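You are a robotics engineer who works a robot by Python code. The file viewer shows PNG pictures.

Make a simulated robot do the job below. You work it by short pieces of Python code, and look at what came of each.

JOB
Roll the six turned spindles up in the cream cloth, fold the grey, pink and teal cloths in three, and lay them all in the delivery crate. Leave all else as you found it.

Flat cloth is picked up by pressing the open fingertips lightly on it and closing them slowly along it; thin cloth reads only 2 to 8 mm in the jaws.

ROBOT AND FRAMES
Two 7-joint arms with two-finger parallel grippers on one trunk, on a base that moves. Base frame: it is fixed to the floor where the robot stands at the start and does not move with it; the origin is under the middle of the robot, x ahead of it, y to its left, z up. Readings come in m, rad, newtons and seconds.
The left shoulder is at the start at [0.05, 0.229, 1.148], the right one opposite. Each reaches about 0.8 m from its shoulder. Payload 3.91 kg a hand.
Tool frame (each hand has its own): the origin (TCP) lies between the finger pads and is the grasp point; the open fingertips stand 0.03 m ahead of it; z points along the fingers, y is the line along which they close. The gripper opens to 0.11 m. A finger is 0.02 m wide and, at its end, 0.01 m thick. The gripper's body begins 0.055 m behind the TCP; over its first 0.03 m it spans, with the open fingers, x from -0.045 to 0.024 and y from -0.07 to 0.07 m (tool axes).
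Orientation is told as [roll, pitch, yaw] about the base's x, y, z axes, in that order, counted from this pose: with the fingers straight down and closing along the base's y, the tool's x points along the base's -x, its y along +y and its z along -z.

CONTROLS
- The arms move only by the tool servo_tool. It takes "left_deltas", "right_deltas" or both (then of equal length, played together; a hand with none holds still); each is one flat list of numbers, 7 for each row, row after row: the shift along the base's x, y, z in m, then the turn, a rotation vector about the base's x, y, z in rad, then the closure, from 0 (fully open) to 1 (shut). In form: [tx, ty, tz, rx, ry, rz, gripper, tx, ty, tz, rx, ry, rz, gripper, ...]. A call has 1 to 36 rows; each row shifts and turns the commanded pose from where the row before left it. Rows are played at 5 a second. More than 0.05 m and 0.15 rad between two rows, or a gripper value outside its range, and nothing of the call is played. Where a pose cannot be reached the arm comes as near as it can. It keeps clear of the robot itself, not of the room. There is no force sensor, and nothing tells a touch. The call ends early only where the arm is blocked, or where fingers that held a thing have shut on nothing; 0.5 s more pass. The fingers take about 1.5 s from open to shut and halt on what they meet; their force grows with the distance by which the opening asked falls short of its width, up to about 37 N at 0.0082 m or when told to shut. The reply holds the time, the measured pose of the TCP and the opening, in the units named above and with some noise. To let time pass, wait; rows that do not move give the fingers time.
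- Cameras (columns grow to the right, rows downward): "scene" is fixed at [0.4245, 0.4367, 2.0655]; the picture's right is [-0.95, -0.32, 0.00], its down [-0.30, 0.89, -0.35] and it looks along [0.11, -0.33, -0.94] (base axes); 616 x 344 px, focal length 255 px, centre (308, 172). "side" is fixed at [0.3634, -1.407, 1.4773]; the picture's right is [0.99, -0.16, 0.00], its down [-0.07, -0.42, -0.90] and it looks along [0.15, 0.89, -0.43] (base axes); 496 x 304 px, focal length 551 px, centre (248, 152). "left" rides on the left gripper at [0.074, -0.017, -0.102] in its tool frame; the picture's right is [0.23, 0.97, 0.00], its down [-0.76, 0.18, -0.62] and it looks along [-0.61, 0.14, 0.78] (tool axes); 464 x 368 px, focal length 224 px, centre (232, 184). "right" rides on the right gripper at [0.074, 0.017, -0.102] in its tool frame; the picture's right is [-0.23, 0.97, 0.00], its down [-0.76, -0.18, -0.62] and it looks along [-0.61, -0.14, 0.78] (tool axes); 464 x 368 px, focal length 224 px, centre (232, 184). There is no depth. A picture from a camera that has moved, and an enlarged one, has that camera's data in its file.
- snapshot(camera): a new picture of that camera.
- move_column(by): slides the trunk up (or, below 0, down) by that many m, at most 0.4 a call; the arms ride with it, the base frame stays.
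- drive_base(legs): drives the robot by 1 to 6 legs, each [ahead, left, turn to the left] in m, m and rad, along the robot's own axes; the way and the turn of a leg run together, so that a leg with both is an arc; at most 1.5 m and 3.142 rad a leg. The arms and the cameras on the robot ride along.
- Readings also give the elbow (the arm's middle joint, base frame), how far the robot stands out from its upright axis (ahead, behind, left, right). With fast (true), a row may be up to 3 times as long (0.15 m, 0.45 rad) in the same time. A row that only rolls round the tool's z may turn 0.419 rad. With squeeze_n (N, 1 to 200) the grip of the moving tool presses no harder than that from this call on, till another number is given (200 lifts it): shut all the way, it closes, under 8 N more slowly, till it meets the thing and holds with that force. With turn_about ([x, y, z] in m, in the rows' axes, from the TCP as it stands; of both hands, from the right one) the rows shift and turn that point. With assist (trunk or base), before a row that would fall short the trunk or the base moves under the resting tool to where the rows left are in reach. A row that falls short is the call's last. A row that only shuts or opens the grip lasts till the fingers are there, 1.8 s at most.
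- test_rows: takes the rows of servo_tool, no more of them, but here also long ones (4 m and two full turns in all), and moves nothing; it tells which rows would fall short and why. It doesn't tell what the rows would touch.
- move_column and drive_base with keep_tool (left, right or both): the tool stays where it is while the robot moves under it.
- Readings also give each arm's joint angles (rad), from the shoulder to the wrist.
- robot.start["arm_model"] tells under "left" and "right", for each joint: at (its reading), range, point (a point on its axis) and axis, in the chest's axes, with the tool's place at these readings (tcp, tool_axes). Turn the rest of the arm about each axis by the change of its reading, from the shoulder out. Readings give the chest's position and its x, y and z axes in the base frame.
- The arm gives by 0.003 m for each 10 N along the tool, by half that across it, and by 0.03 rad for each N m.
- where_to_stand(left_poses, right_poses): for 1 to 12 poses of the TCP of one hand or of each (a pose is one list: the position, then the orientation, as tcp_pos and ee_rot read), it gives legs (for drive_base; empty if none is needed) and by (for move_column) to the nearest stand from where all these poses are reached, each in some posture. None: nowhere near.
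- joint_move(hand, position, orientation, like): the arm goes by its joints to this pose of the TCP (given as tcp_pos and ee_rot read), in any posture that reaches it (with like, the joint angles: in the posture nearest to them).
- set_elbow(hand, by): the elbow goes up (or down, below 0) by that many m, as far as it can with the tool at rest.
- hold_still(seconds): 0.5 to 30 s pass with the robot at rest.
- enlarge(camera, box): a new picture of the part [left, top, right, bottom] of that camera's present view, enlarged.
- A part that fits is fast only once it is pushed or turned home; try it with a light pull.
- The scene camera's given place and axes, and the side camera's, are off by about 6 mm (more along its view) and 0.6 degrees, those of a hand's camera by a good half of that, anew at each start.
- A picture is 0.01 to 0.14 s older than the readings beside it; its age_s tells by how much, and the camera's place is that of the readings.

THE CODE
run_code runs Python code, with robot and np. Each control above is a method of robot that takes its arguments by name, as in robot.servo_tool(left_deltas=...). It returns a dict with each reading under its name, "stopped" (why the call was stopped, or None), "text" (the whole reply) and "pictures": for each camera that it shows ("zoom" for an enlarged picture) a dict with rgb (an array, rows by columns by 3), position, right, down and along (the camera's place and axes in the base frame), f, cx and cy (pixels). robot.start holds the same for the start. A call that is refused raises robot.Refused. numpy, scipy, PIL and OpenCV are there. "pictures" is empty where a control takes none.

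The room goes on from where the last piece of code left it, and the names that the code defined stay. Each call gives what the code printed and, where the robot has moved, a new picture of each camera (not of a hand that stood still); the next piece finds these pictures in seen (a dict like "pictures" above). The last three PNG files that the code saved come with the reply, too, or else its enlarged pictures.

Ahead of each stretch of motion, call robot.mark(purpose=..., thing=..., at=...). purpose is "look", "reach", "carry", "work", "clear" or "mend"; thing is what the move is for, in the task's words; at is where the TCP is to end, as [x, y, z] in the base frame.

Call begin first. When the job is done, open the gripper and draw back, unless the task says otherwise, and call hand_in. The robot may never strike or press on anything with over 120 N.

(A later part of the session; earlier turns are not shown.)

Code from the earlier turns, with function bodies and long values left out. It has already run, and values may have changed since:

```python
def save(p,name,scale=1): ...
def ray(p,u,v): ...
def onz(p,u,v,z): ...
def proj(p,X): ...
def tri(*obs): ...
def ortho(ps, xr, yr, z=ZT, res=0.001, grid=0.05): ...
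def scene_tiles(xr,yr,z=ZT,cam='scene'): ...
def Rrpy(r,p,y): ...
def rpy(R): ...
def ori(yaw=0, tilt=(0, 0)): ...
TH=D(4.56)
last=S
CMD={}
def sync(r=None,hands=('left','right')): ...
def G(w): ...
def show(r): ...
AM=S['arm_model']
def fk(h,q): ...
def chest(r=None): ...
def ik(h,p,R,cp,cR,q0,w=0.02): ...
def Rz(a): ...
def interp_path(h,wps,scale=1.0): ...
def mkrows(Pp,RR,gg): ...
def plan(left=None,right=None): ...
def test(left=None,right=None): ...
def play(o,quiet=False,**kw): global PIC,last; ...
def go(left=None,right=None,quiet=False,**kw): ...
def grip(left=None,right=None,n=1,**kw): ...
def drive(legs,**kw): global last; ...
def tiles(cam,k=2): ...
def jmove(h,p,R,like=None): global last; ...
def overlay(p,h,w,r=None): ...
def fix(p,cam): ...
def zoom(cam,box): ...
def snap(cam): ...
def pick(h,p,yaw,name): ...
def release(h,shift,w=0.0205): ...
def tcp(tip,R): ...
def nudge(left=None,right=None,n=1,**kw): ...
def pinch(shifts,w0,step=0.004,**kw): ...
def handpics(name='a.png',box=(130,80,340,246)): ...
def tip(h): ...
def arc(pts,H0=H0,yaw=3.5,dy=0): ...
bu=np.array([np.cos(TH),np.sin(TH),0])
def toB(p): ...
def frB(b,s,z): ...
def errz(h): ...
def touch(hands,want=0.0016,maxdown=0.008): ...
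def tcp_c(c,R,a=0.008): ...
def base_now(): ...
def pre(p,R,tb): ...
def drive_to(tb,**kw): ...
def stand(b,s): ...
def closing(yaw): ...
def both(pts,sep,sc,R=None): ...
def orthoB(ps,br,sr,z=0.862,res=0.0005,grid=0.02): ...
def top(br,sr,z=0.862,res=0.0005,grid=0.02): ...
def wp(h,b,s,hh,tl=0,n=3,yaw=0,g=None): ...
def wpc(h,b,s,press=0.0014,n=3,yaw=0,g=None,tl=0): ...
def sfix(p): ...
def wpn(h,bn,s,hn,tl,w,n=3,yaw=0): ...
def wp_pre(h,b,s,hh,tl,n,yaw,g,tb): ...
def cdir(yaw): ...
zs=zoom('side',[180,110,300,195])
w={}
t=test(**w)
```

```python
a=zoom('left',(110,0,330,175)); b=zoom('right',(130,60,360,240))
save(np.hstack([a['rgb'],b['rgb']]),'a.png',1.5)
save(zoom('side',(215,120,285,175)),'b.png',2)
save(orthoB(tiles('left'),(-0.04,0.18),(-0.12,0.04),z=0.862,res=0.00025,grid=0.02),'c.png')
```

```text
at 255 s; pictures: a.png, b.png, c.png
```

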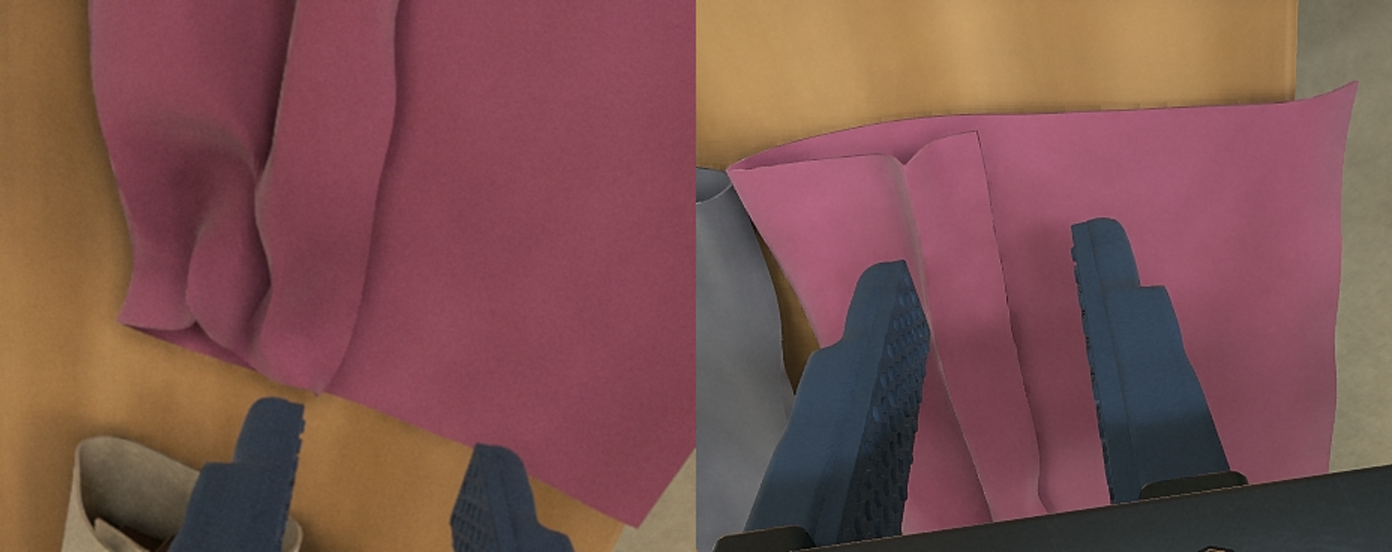

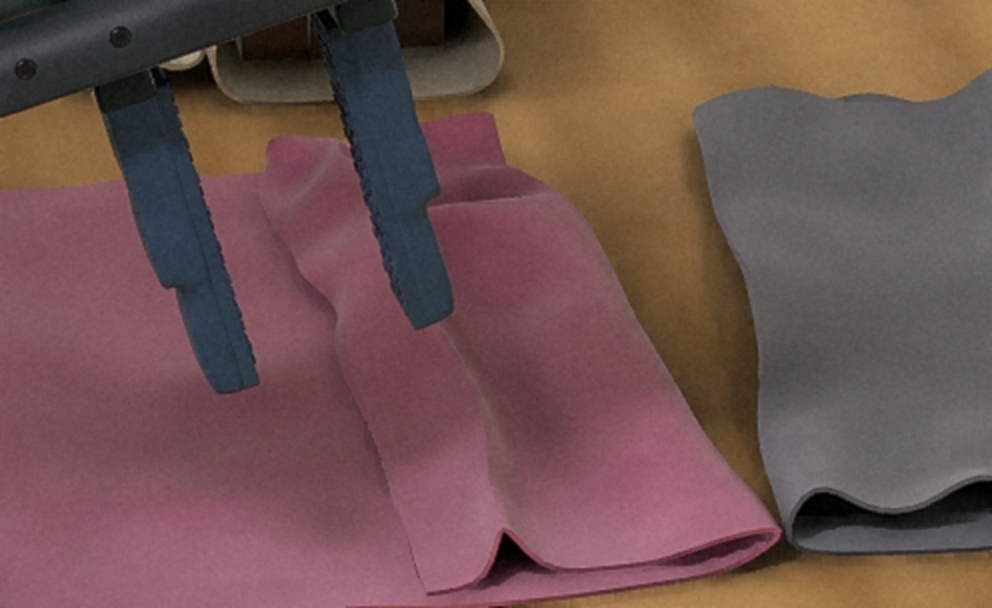

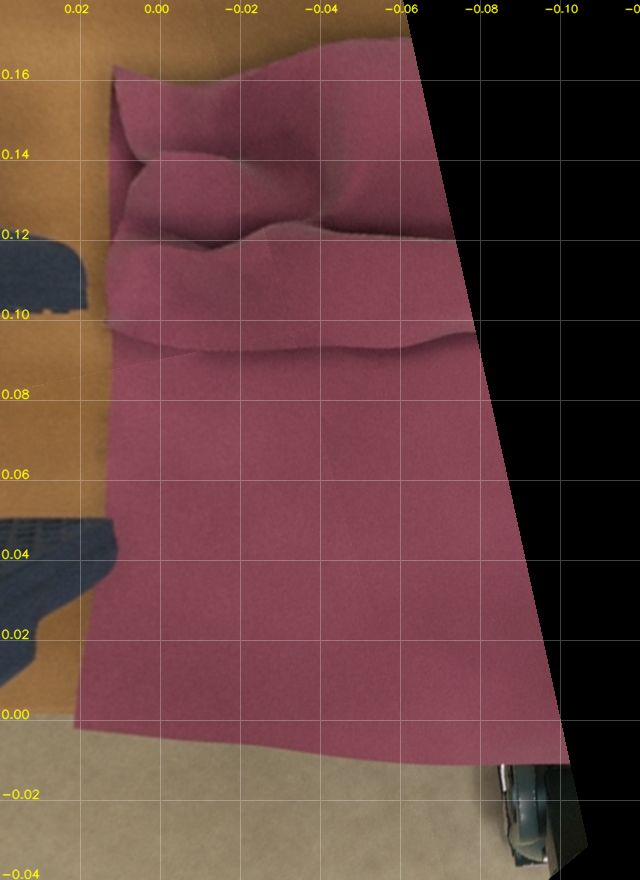

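```python
save(orthoB(tiles('right'),(-0.04,0.18),(-0.26,-0.10),z=0.864,res=0.00025,grid=0.02),'a.png')
w={'left':[wp('left',0.115,-0.012,0.03,4,3,0,G(0.039)),wp('left',0.127,-0.012,0.0035,0,3,0,G(0.039))],
   'right':[wp('right',0.11,-0.205,0.03,4,3,0,G(0.039)),wp('right',0.12,-0.205,0.0035,0,3,0,G(0.039))]}
t=test(**w)
```

```text
6 rows: every row is in reach
at 255 s; pictures: scene, side, a.png
```

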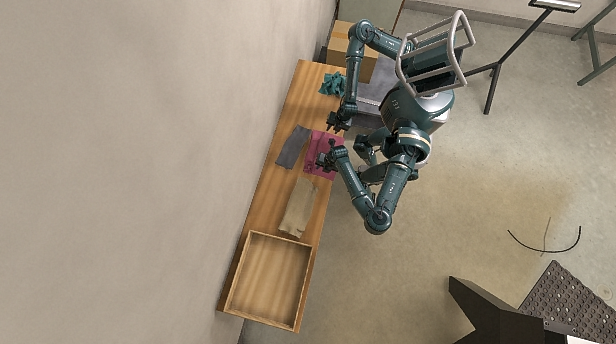

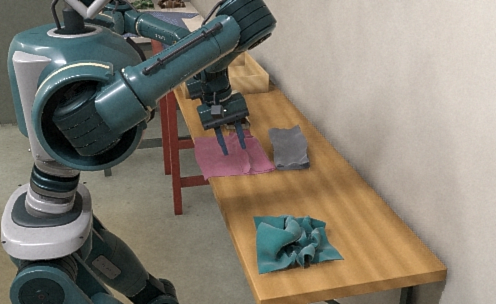

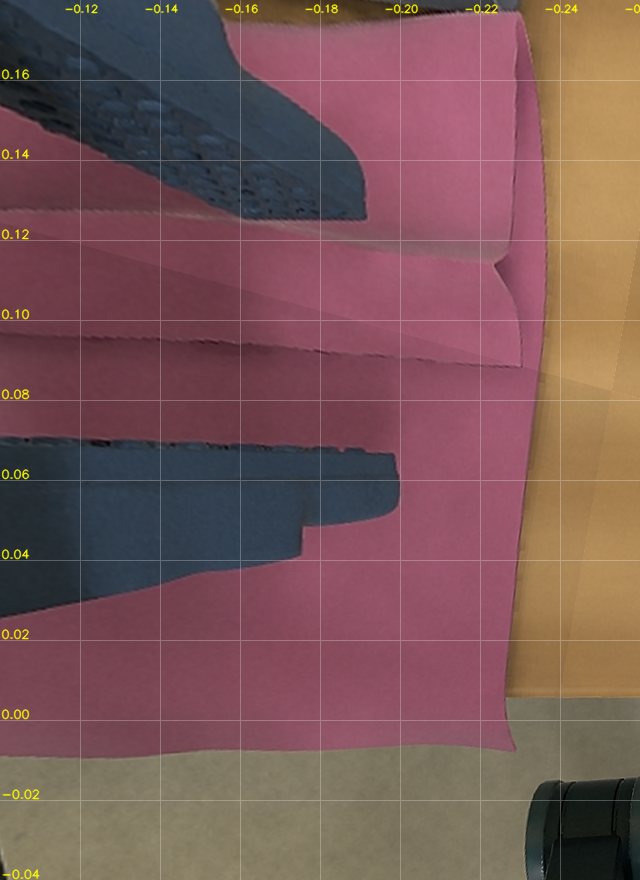

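```python
robot.mark(purpose='work',thing='pink cloth',at=list(map(float,wp('left',0.126,-0.012,0.0015)['p'])))
w={'left':[wp('left',0.118,-0.012,0.03,4,3,0,G(0.039)),wp('left',0.126,-0.012,0.0012,0,3,0,G(0.039))],
   'right':[wp('right',0.114,-0.205,0.03,4,3,0,G(0.039)),wp('right',0.123,-0.205,0.0015,0,3,0,G(0.039))]}
go(**w)
touch(['left','right'],want=0.0009,maxdown=0.004)
handpics('a.png',(110,40,360,246))
```

```text
t=257.2 stopped=None base=[0.1727, -0.3266, 0.079] chest z=1.148
  left [ 0.5618 -0.0024  0.8904] rpy [ 0.1  0.  94.5] open 0.0392 err [ 0.     -0.0005  0.0007] q [ 1.8   1.06 -2.08  1.95 -1.58  1.25 -0.72]
  right [ 0.5751 -0.1958  0.8949] rpy [-0.2 -0.2 94.3] open 0.0385 err [ 0.001  -0.0012  0.0016] q [ 1.78 -0.12 -2.03  1.41  1.88 -1.13 -0.15]
left give 0.0011 lowest tip z 0.8604 at [ 0.5617 -0.0023]
right give 0.0016 lowest tip z 0.8649 at [ 0.5752 -0.1957]
at 258 s; pictures: scene, right, left, side, a.png
```

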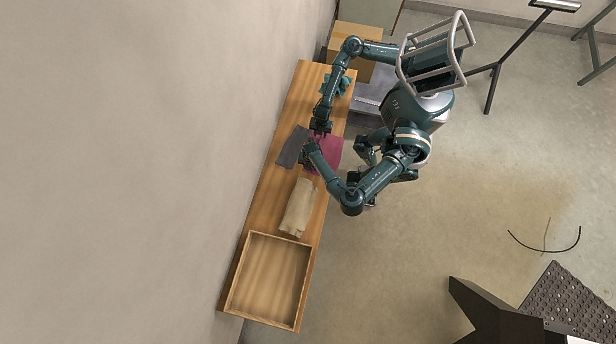

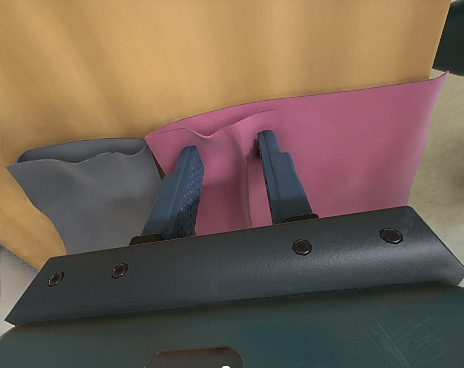

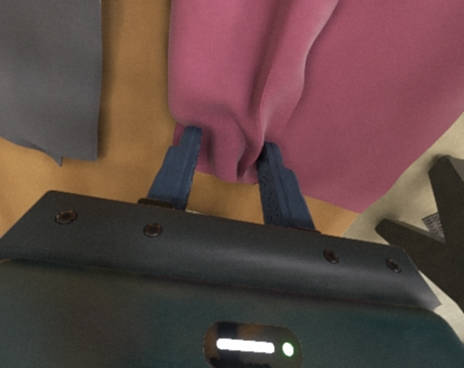

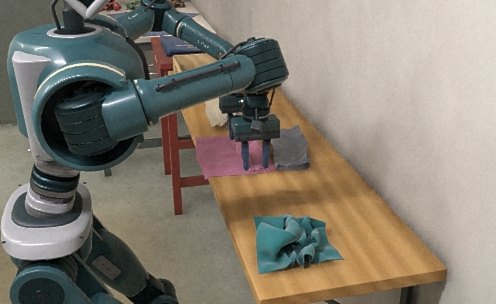

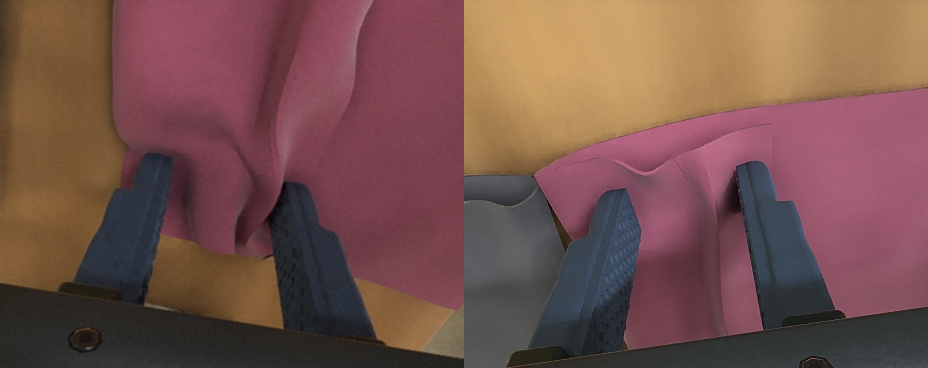

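```python
a=zoom('left',(215,100,315,200)); b=zoom('side',(215,120,285,175))
save(a,'a.png',2); save(b,'b.png',2)
```

```text
at 258 s; pictures: a.png, b.png
```

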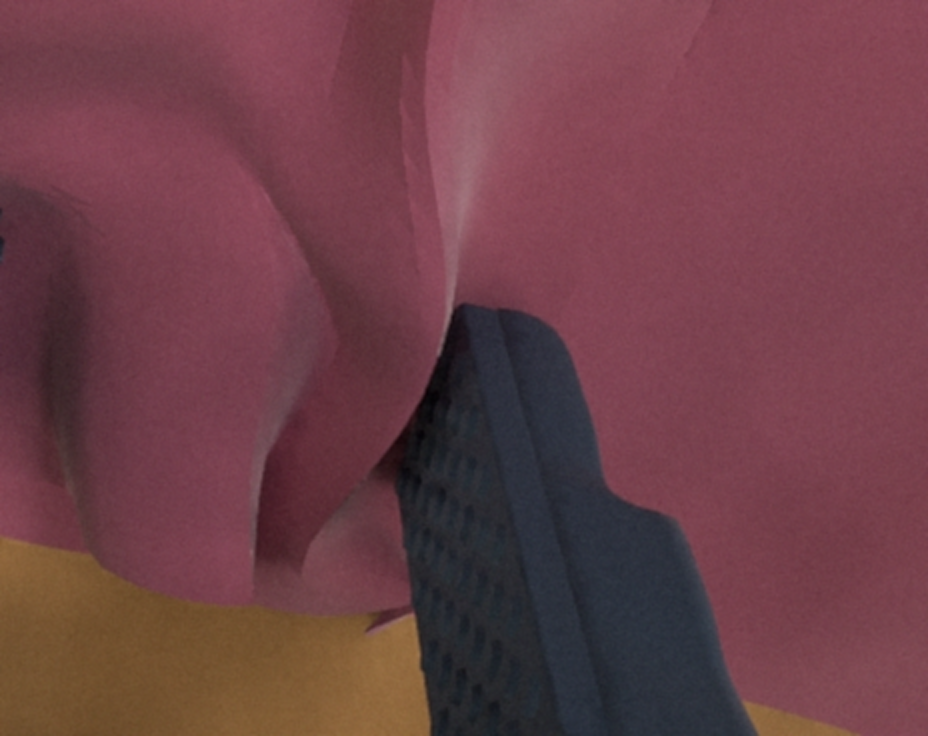

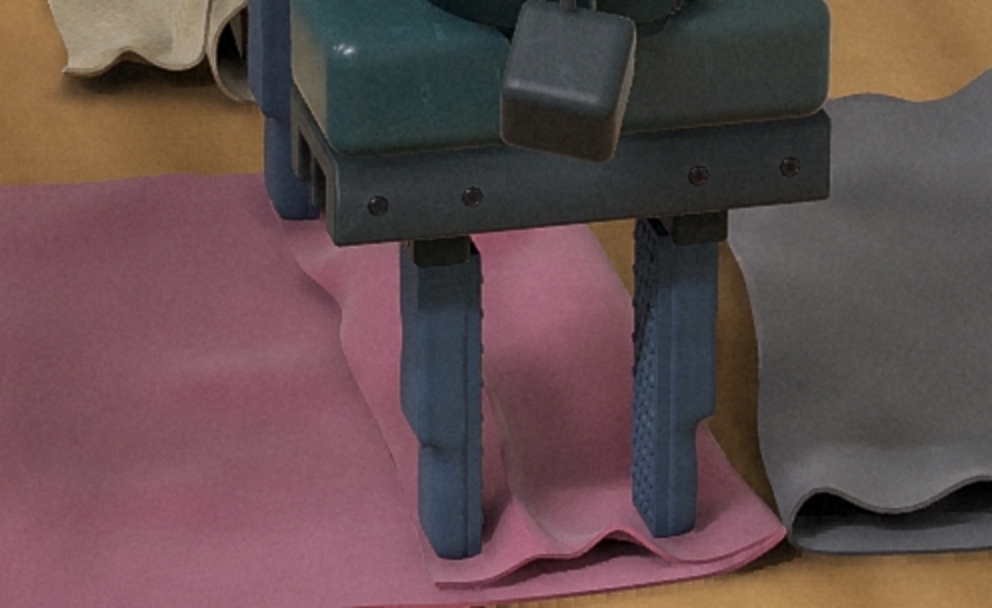

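```python
n=6
o={}
for h,dw in (('left',0.026),('right',0.017)):
    ws=np.linspace(0.039,0.039+dw,n+1)[1:]
    o[h]=np.array([np.r_[-bu*dw/2/n,0,0,0,G(x)] for x in ws])
play(o)
handpics('a.png',(110,40,360,246)); save(zoom('side',(195,120,285,185)),'b.png',2)
```

```text
t=259.5 stopped=None base=[0.1727, -0.3266, 0.079] chest z=1.148
  left [ 0.5497 -0.0037  0.8904] rpy [-0.2 -0.2 94.4] open 0.0652 err [ 0.0009 -0.0007  0.0011] q [ 1.8   1.09 -2.08  2.   -1.6   1.25 -0.69]
  right [ 0.5669 -0.1963  0.895 ] rpy [-0.2  0.2 94.4] open 0.0562 err [ 0.0013 -0.0011  0.0017] q [ 1.79 -0.13 -2.03  1.44  1.88 -1.13 -0.13]
at 260 s; pictures: scene, right, left, side, a.png, b.png
```

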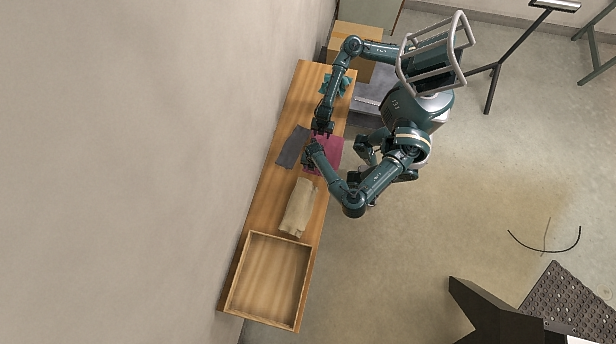

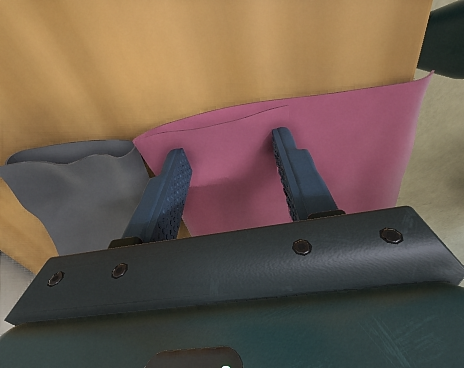

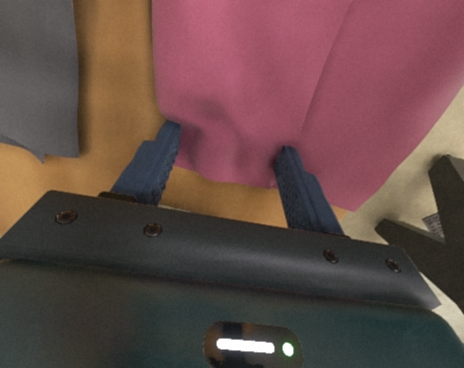

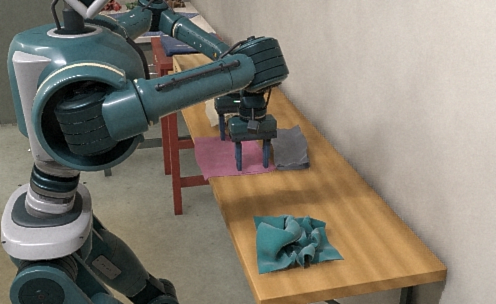

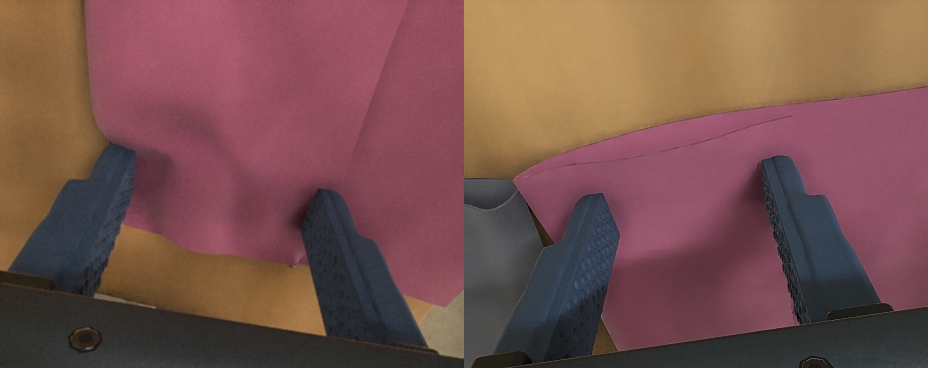

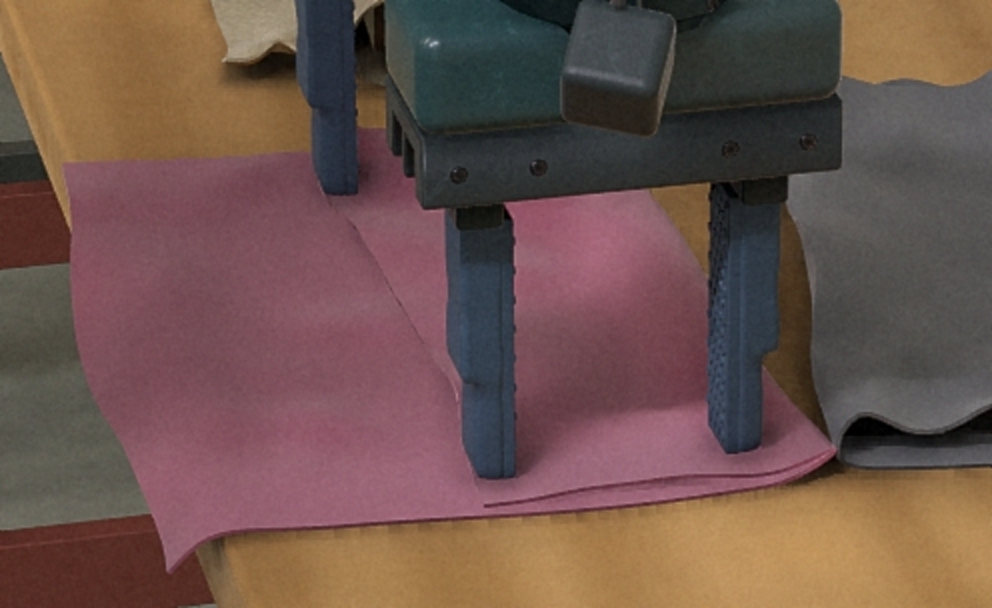

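```python
print(AM['left']['range']); print(AM['right']['range'])
BE={'left':0.001,'right':0.006}
def poses2(h,s,t0,t1):
    be=BE[h]
    return [wpn(h,be-0.035,s,-0.02,t0,0.045),wpn(h,be,s,0.003,t0,0.045),wp(h,0.03,s,0.07,(2*t0+t1)/3),wp(h,0.11,s,0.07,(t0+2*t1)/3),wp(h,0.16,s,0.008,t1),wp(h,0.17,s,0.06,t1)]
def chk(bb,ss,dz,t0,t1,S={'left':-0.01,'right':-0.2}):
    st=stand(bb,ss); cR=Rz(TH); cp=np.r_[st[:2],1.148+dz]+cR@np.array([-0.0015,0.0025,0])
    out=[]
    for h in ('left','right'):
        q=np.array(last[h+'_joint angles']); lo,hi=np.array(AM[h]['range']).T; mm=9; ee=0
        for d in poses2(h,S[h],t0,t1):
            q,e,er,_=ik(h,d['p'],d['R'],cp,cR,q); ee=max(ee,e,er*0.2); m=np.minimum(q-lo,hi-q)
            if m.min()<mm: mm=m.min(); j=m.argmin()
        out.append('%s err %.3f margin %.2f j%d'%(h[0],ee,mm,j+1))
    return out
for t0,t1 in ((35,-10),(30,0)):
  for bb,ss,dz in ((-0.29,-0.30,0.13),(-0.36,-0.30,0),(-0.36,-0.30,0.13),(-0.36,-0.2,0.0),(-0.36,-0.2,0.13),(-0.42,-0.2,0),(-0.42,-0.11,0),(-0.36,-0.11,0.1),(-0.40,-0.11,0.05)):
    print(t0,t1,bb,ss,dz,chk(bb,ss,dz,t0,t1))
```

```text
[[-1.15192, 2.96706], [-0.40143, 2.56563], [-2.56563, 2.56563], [0.03491, 2.51327], [-2.86234, 2.86234], [-2.00713, 2.00713], [-3.00197, 3.00197]]
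[[-1.15192, 2.96706], [-0.40143, 2.56563], [-2.56563, 2.56563], [0.03491, 2.51327], [-2.86234, 2.86234], [-2.00713, 2.00713], [-3.00197, 3.00197]]
35 -10 -0.29 -0.3 0.13 ['l err 0.005 margin 0.02 j6', 'r err 0.000 margin 0.02 j2']
35 -10 -0.36 -0.3 0 ['l err 0.015 margin 0.02 j4', 'r err 0.004 margin 0.02 j2']
35 -10 -0.36 -0.3 0.13 ['l err 0.008 margin 0.02 j5', 'r err 0.014 margin 0.02 j2']
35 -10 -0.36 -0.2 0.0 ['l err 0.019 margin 0.02 j4', 'r err 0.000 margin 0.30 j4']
35 -10 -0.36 -0.2 0.13 ['l err 0.020 margin 0.02 j3', 'r err 0.000 margin 0.21 j3']
35 -10 -0.42 -0.2 0 ['l err 0.000 margin 0.12 j4', 'r err 0.006 margin 0.09 j2']
35 -10 -0.42 -0.11 0 ['l err 0.000 margin 0.23 j4', 'r err 0.000 margin 0.24 j4']
35 -10 -0.36 -0.11 0.1 ['l err 0.000 margin 0.02 j5', 'r err 0.000 margin 0.19 j3']
35 -10 -0.4 -0.11 0.05 ['l err 0.000 margin 0.16 j5', 'r err 0.000 margin 0.28 j4']
30 0 -0.29 -0.3 0.13 ['l err 0.005 margin 0.02 j5', 'r err 0.000 margin 0.02 j2']
30 0 -0.36 -0.3 0 ['l err 0.007 margin 0.02 j4', 'r err 0.000 margin 0.12 j2']
30 0 -0.36 -0.3 0.13 ['l err 0.004 margin 0.02 j5', 'r err 0.000 margin 0.04 j2']
30 0 -0.36 -0.2 0.0 ['l err 0.010 margin 0.02 j4', 'r err 0.000 margin 0.32 j4']
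30 0 -0.36 -0.2 0.13 ['l err 0.008 margin 0.02 j3', 'r err 0.000 margin 0.25 j3']
30 0 -0.42 -0.2 0 ['l err 0.000 margin 0.16 j4', 'r err 0.000 margin 0.34 j2']
30 0 -0.42 -0.11 0 ['l err 0.000 margin 0.27 j4', 'r err 0.000 margin 0.29 j4']
30 0 -0.36 -0.11 0.1 ['l err 0.000 margin 0.09 j5', 'r err 0.000 margin 0.24 j3']
30 0 -0.4 -0.11 0.05 ['l err 0.000 margin 0.29 j4', 'r err 0.000 margin 0.31 j4']
at 260 s; pictures: none, as the robot has not moved
```

```python
robot.mark(purpose='work',thing='pink cloth',at=list(map(float,CMD['left']['p']-bu*0.007)))
nudge(left=-bu*0.007,n=2,quiet=True)
S={'left':-0.008,'right':-0.2}
robot.mark(purpose='reach',thing='pink cloth',at=list(map(float,wpn('left',-0.035,S['left'],-0.02,35,0.045)['p'])))
w={}
for h in ('left','right'):
    t=toB(tip(h))
    w[h]=[wp(h,t[0]-0.003,t[1],0.022,2,2),wp(h,0.07,S[h],0.05,14,3,0,G(0.045))]
go(**w,quiet=True)
r=drive_to(stand(-0.42,-0.14),keep_tool='both'); print(r['text'][:300])
for h in ('left','right'): print(h,toB(tip(h)))
save(orthoB(tiles('left'),(-0.04,0.18),(-0.12,0.04),z=0.860,res=0.0003,grid=0.02),'a.png')
save(orthoB(tiles('right'),(-0.04,0.18),(-0.26,-0.10),z=0.863,res=0.0003,grid=0.02),'b.png')
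save(zoom('side',(180,120,300,195)),'c.png',2)
```

```text
t=266.9 stopped=None base=[0.0269, -0.1694, 0.076] chest z=1.149
  left [ 0.4977 -0.0013  0.9377] rpy [-13.9   0.   94.5] open 0.0454 err [0. 0. 0.] q [ 1.8   0.6  -1.95  1.84 -1.69  1.21 -0.31]
  right [ 0.5143 -0.1932  0.9408] rpy [-13.9  -0.1  94.6] open 0.0446 err [0. 0. 0.] q [ 2.    0.31 -2.18  1.75  1.67 -1.   -0.22]
clock: 266.9
left_tcp_pos: [0.4977, -0.0013, 0.9377]
left_ee_rot: [-0.243, 0.0, 1.649]
left_opening: 0.0454
left_joint angles: [1.803, 0.602, -1.946, 1.843, -1.688, 1.208, -0.309]
left_elbow: [0.305, 0.2449, 1.203]
right_tcp_pos: [0.5143, -0.1932, 0.9408]
right_ee_rot: [-0.242, -0.002, 1.651]
right_
left [ 0.0694 -0.0063  0.9086]
right [ 0.0707 -0.1988  0.9117]
at 267 s; pictures: scene, right, left, side, a.png, b.png, c.png
```

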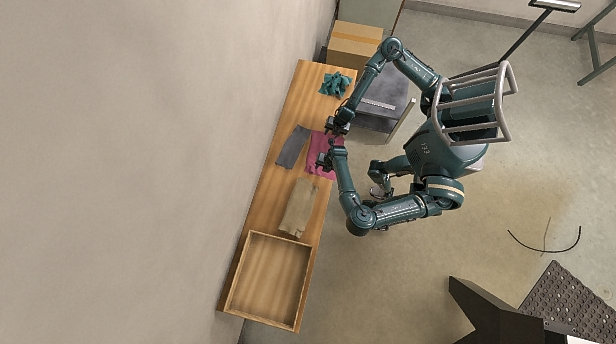

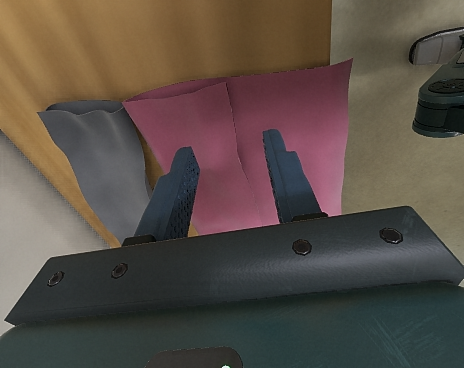

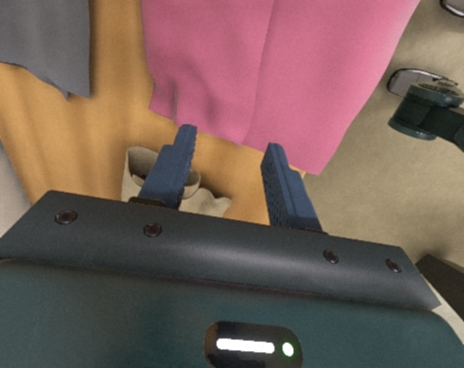

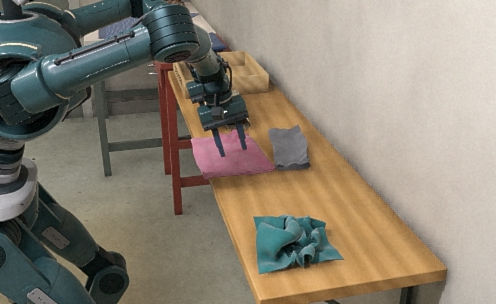

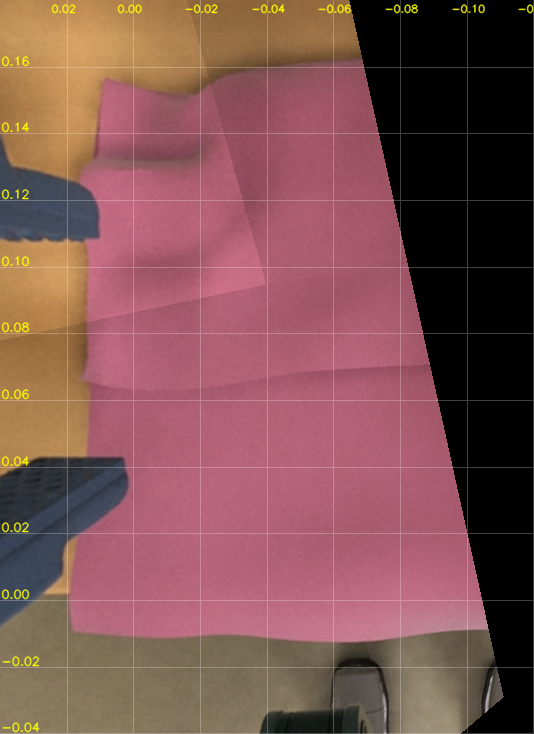

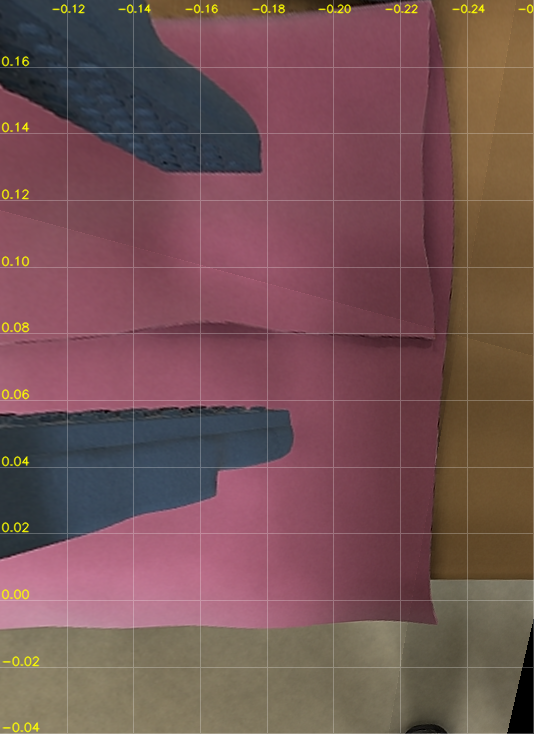

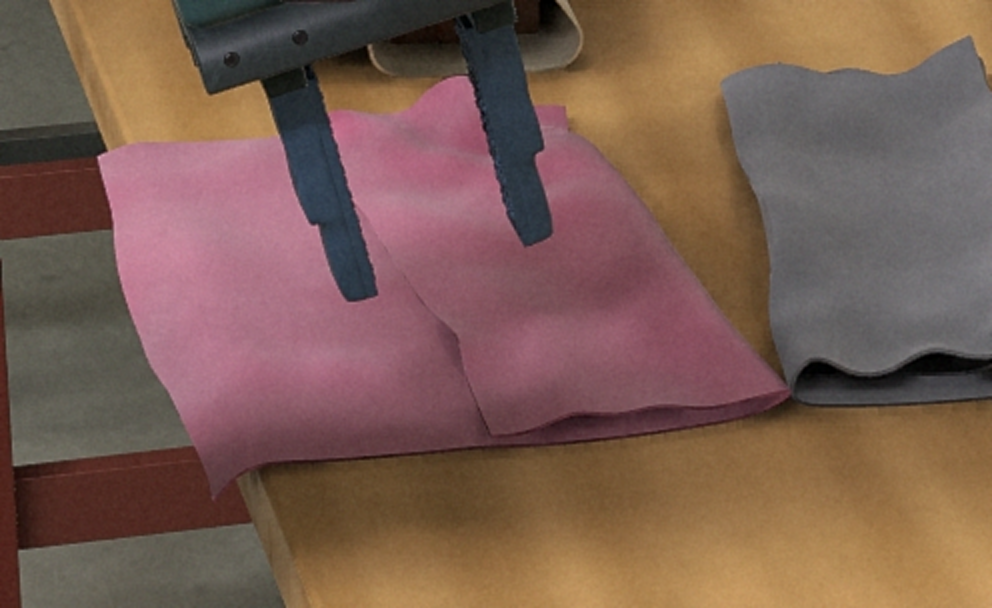

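```python
BE={'left':0.002,'right':0.006}
S={'left':-0.006,'right':-0.203}
w={}
for h in ('left','right'):
    be=BE[h]; s=S[h]
    w[h]=[wpn(h,be-0.028,s,0.012,31,0.045,4),wpn(h,be-0.028,s,-0.016,35,0.045,2),wpn(h,be-0.006,s,-0.017,35,0.045,2)]
t=test(**w)
if 'every row' in t['text']:
    go(**w)
    handpics('a.png',(150,60,350,246)); save(zoom('side',(170,130,260,195)),'b.png',2)
```

```text
8 rows: every row is in reach
t=269.0 stopped=None base=[0.0268, -0.1693, 0.076] chest z=1.148
  left [ 0.4328 -0.0062  0.8789] rpy [-34.9  -0.1  94.4] open 0.0454 err [-0.0001  0.     -0.0001] q [ 1.68  0.64 -2.13  2.25 -2.47  1.26  0.31]
  right [ 0.4526 -0.2022  0.8827] rpy [-34.9   0.   94.7] open 0.0446 err [0.     0.0001 0.0004] q [ 1.87  0.29 -2.26  2.14  0.83 -1.15  0.56]
at 269 s; pictures: scene, right, left, side, a.png, b.png
```

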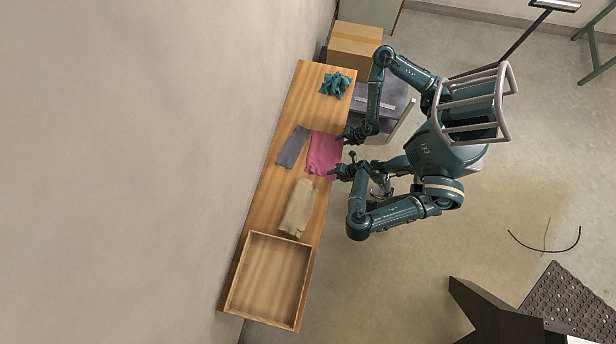

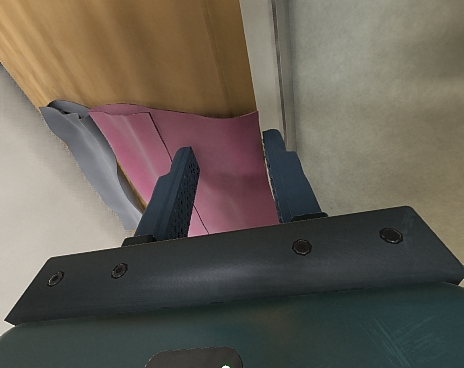

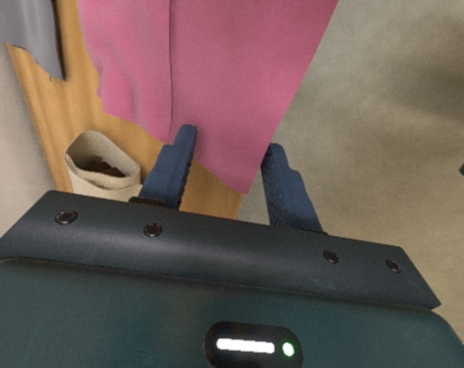

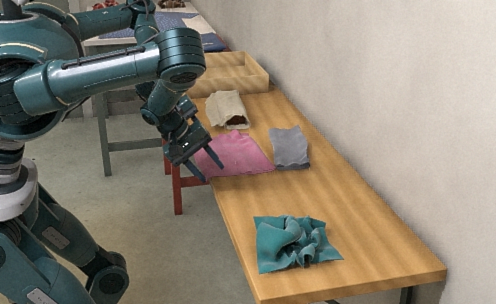

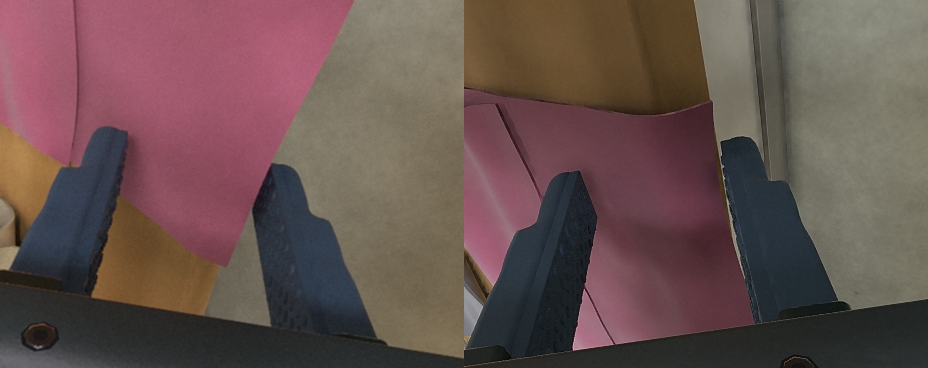

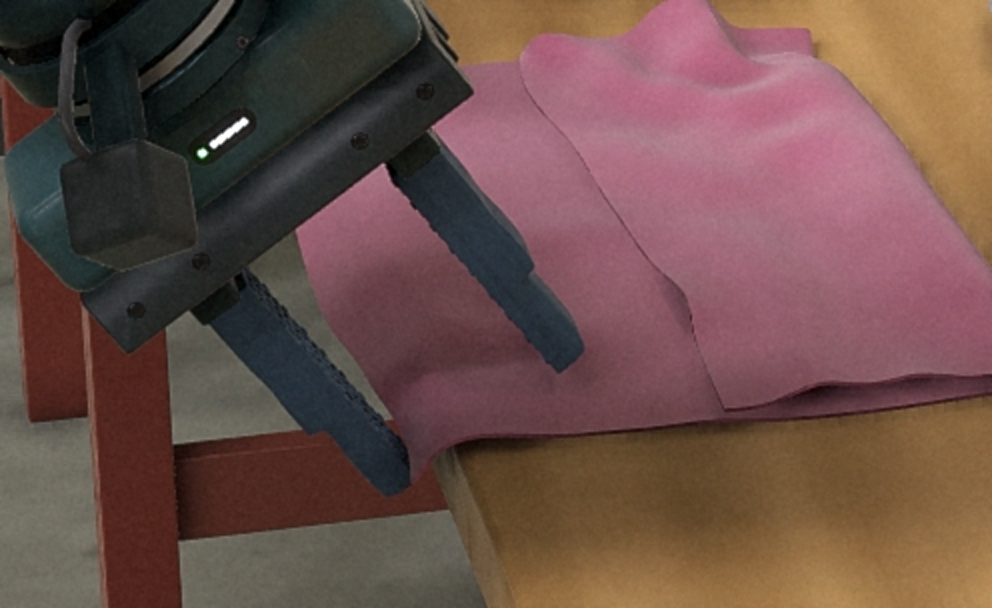

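```python
w={}
for h in ('left','right'):
    be=BE[h]; s=S[h]
    w[h]=[wpn(h,be-0.004,s,-0.006,35,0.040,2),wpn(h,be-0.002,s,0.003,35,0.031,2),wpn(h,be+0.003,s,0.005,35,0.018,2),wpn(h,be+0.003,s,0.005,35,0.0,3)]
go(**w,quiet=True)
grip(left=1.0,right=1.0)
handpics('a.png',(150,60,350,246)); save(zoom('side',(170,130,260,195)),'b.png',2)
```

```text
t=272.0 stopped=None base=[0.0269, -0.1693, 0.076] chest z=1.148
  left [ 0.4233 -0.0074  0.8895] rpy [-35.4  -0.1  94.8] open 0.0018 err [-0.0002 -0.0004  0.0014] q [ 1.69  0.65 -2.11  2.29 -2.46  1.3   0.33]
  right [ 0.4422 -0.2027  0.8921] rpy [-35.    0.   94.7] open 0.0025 err [-0.001   0.0003  0.0007] q [ 1.88  0.3  -2.25  2.18  0.84 -1.18  0.57]
at 272 s; pictures: scene, right, left, side, a.png, b.png
```

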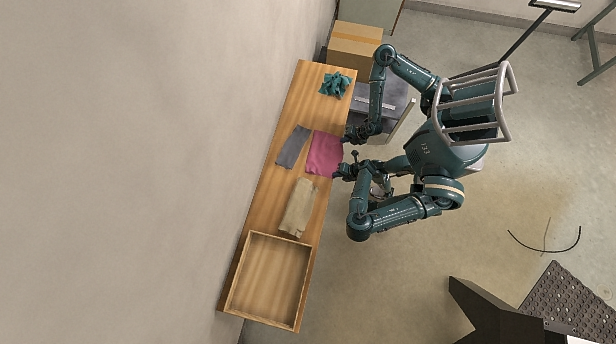

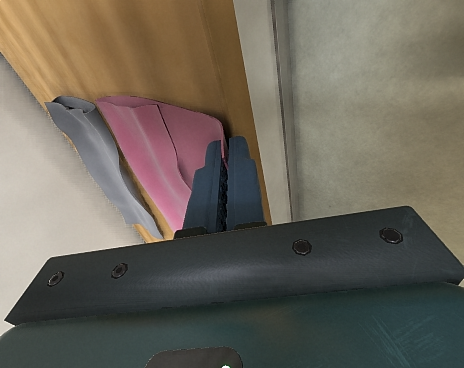

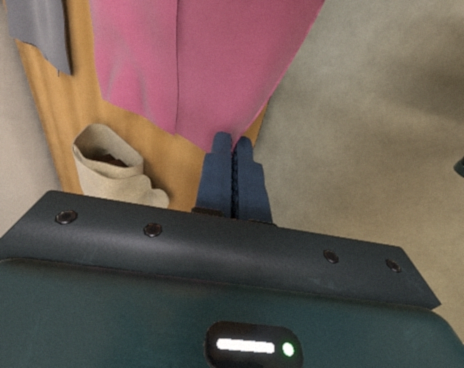

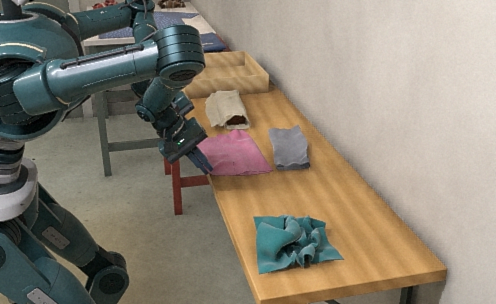

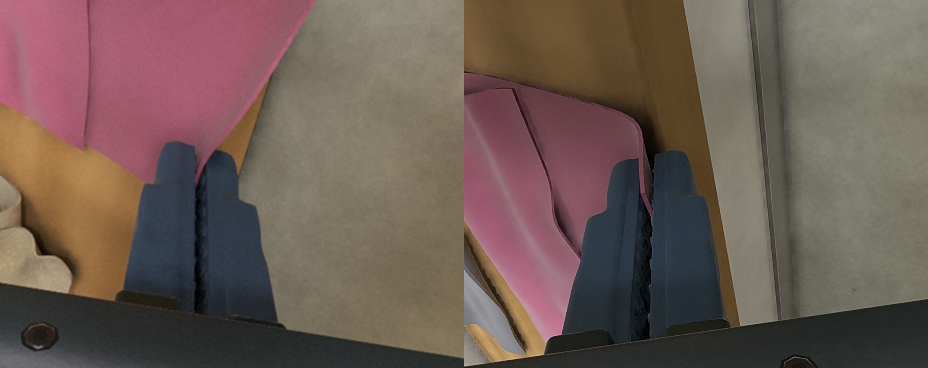

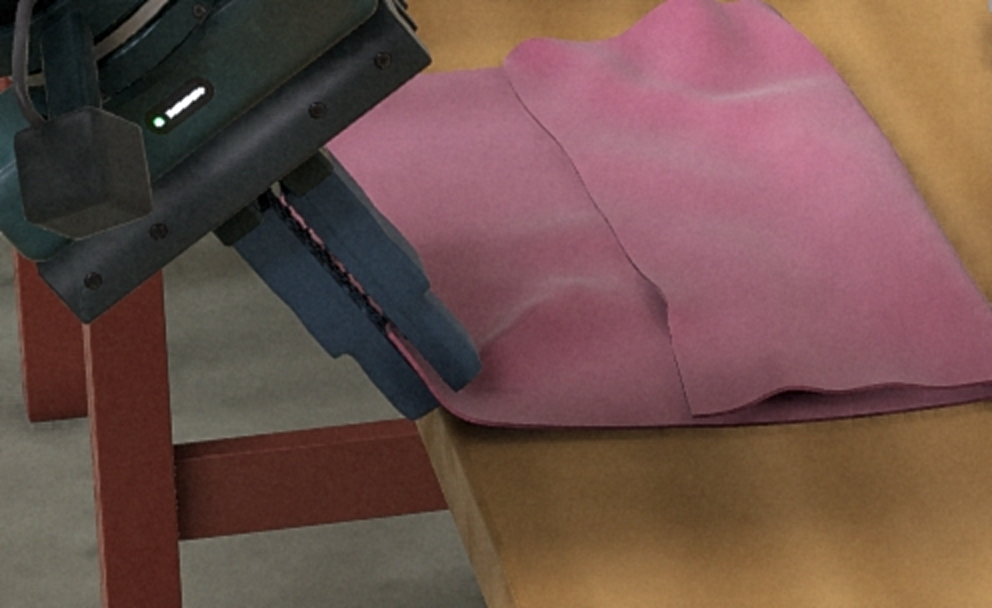

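```python
for h in ('left','right'): print(h,toB(tip(h)))
save(top((-0.04,0.32),(-0.3,0.06),res=0.0005),'a.png')
save(np.hstack([orthoB(tiles('left'),(-0.02,0.18),(-0.10,0.04),z=0.861,res=0.0003,grid=0.02),orthoB(tiles('right'),(-0.02,0.18),(-0.26,-0.12),z=0.864,res=0.0003,grid=0.02)]),'b.png')
```

```text
left [ 0.005  -0.006   0.8635]
right [ 0.009  -0.203   0.8668]
at 272 s; pictures: a.png, b.png
```

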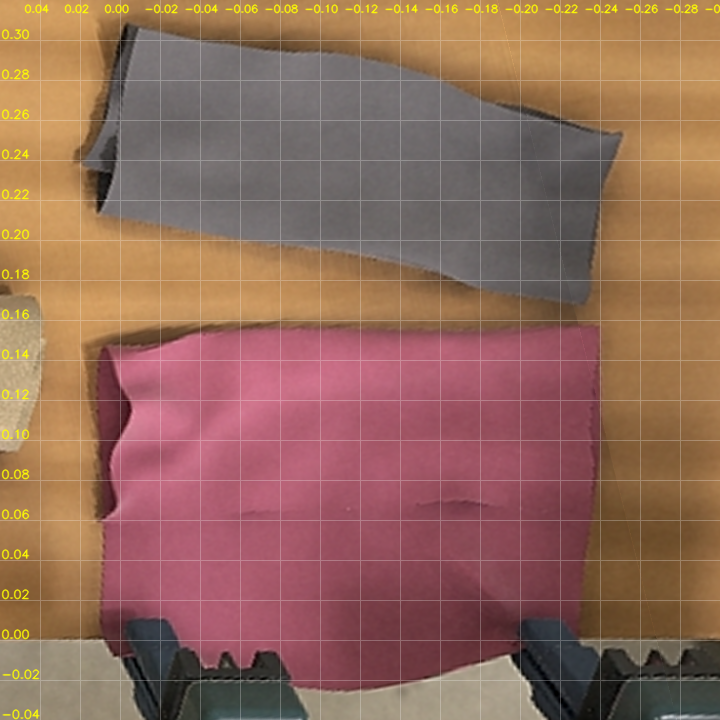

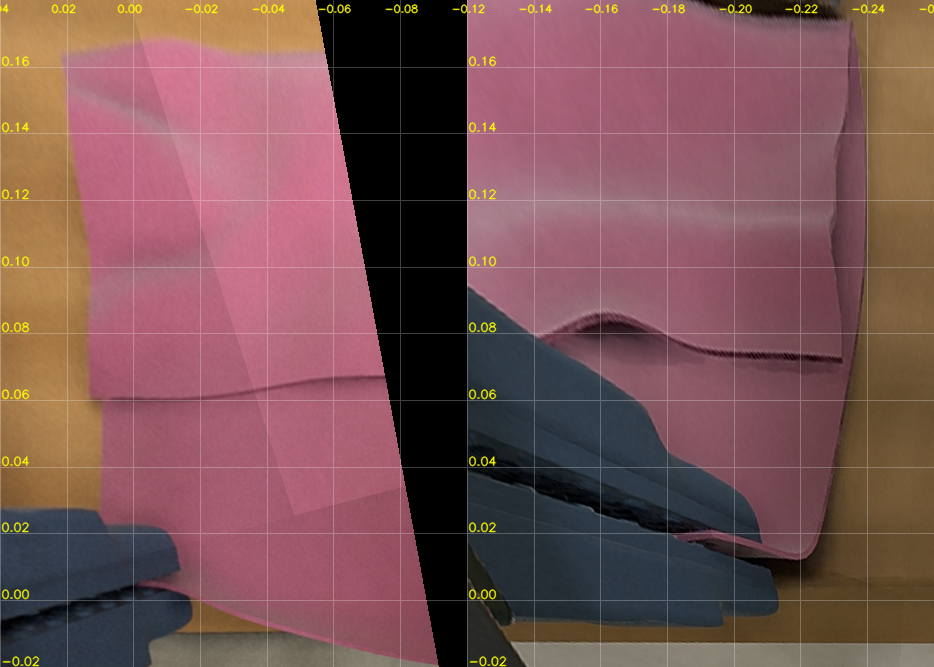

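```python
P={'left':[(0.018,0.034,27),(0.058,0.052,12),(0.097,0.040,-5),(0.116,0.012,-18)],'right':[(0.025,0.039,27),(0.070,0.060,12),(0.113,0.045,-5),(0.133,0.012,-18)]}
w={h:[wp(h,b,S[h],hh,tl,3) for b,hh,tl in P[h]] for h in P}
robot.mark(purpose='work',thing='pink cloth',at=list(map(float,w['left'][-1]['p'])))
t=test(**w)
if 'every row' in t['text']:
    go(**w)
    handpics('a.png',(100,40,360,246)); save(zoom('side',(195,115,295,185)),'b.png',2)
    save(top((-0.04,0.32),(-0.3,0.06),res=0.0005),'c.png')
```

```text
12 rows: every row is in reach
t=275.0 stopped=None base=[0.0268, -0.1693, 0.076] chest z=1.148
  left [0.5603 0.0044 0.8986] rpy [17.8  0.  94.6] open 0.0022 err [-0.0003  0.0004 -0.0004] q [ 1.58  0.24 -1.88  0.89 -1.19  1.59 -0.96]
  right [ 0.5921 -0.1906  0.9027] rpy [18.1 -0.1 94.6] open 0.0025 err [-0.0011  0.0004  0.0004] q [ 1.57 -0.02 -1.96  0.57  2.07 -1.63 -1.03]
at 275 s; pictures: scene, right, left, side, a.png, b.png, c.png
```

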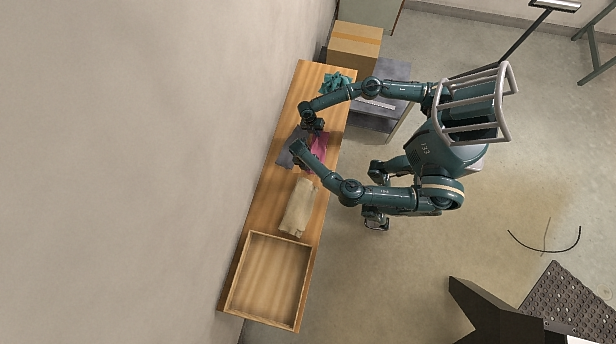

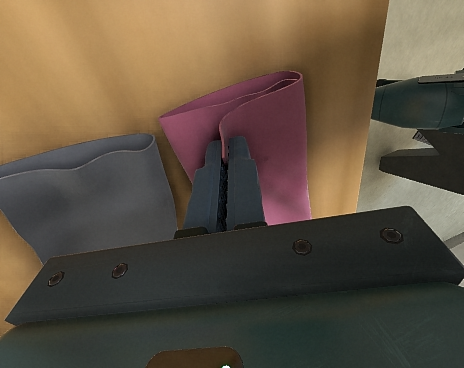

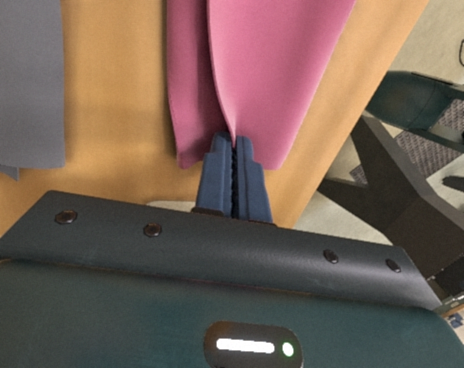

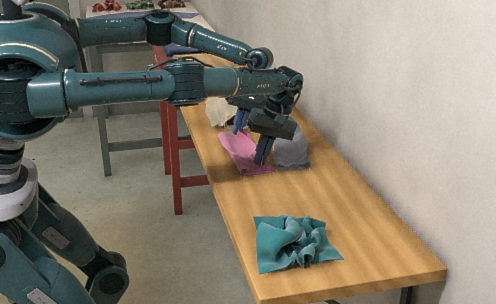

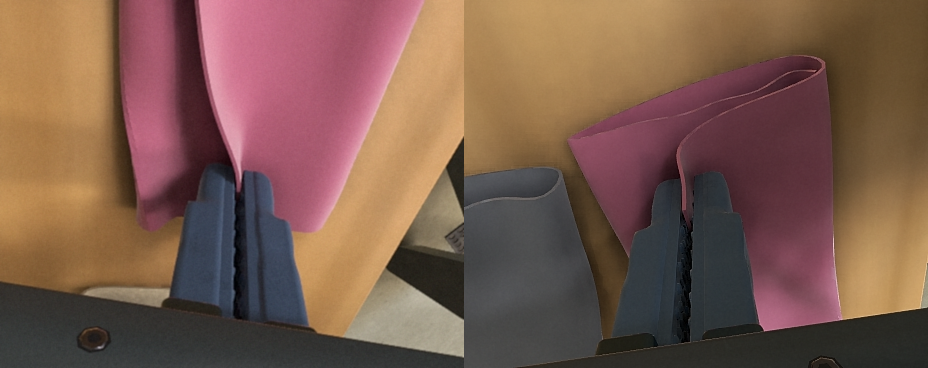

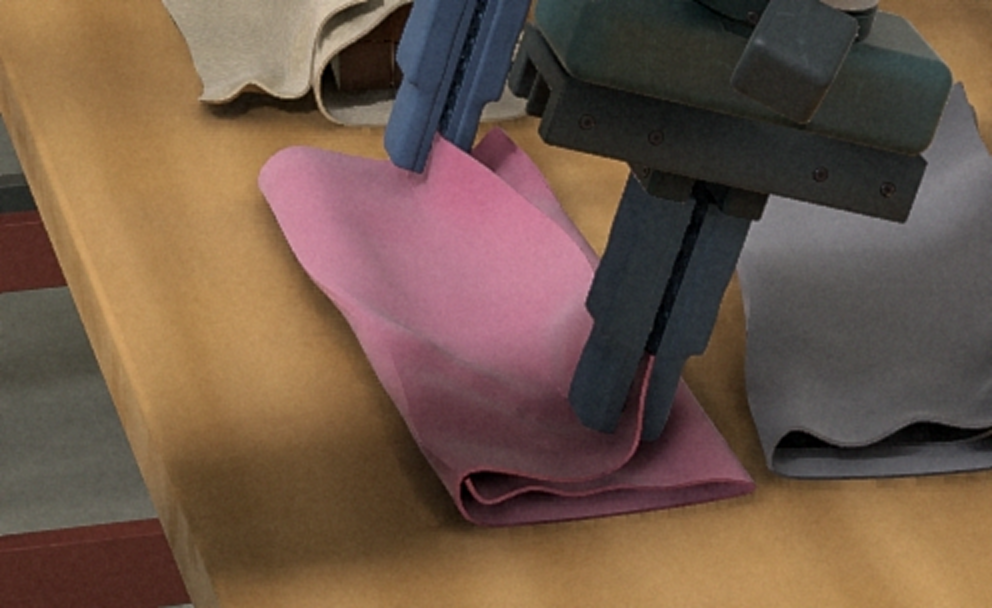

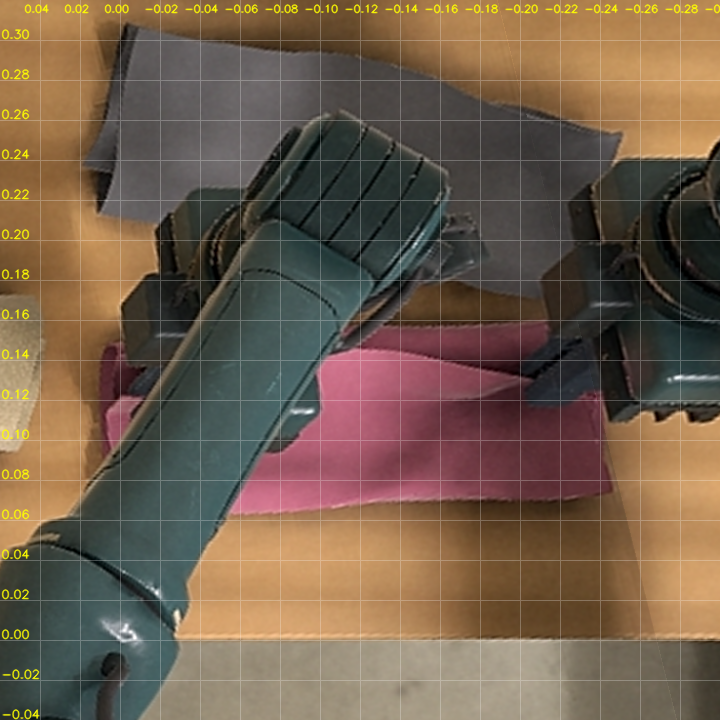

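```python
w={}
for h,b0 in (('left',0.120),('right',0.133)):
    s=S[h]
    w[h]=[wpn(h,b0,s,0.010,-18,0.0,1),wpn(h,b0+0.002,s,0.011,-16,0.018,3),wpn(h,b0+0.013,s,0.013,-12,0.03,2),wpn(h,b0+0.012,s,0.035,-8,0.034,2),wp(h,0.12,s-0.03,0.10,0,3,0,G(0.04))]
robot.mark(purpose='clear',thing='pink cloth',at=list(map(float,w['left'][-1]['p'])))
t=test(**w)
if 'every row' in t['text']:
    go(**w)
    handpics('a.png',(100,40,360,246)); save(zoom('side',(195,115,295,185)),'b.png',2)
    save(top((-0.04,0.32),(-0.7,0.06),res=0.0007),'c.png')
```

```text
11 rows: every row is in reach
t=277.9 stopped=None base=[0.0268, -0.1693, 0.076] chest z=1.149
  left [ 0.5572 -0.0263  0.9882] rpy [ 0.  -0.2 94.6] open 0.0385 err [-0.0005  0.     -0.0003] q [ 1.82  0.36 -1.88  1.31 -1.28  1.42 -0.68]
  right [ 0.5724 -0.2226  0.9923] rpy [ 0.   0.1 94.4] open 0.0407 err [-0.0009  0.0001  0.0005] q [ 1.9   0.33 -2.    1.31  1.96 -1.36 -0.7 ]
at 278 s; pictures: scene, right, left, side, a.png, b.png, c.png
```

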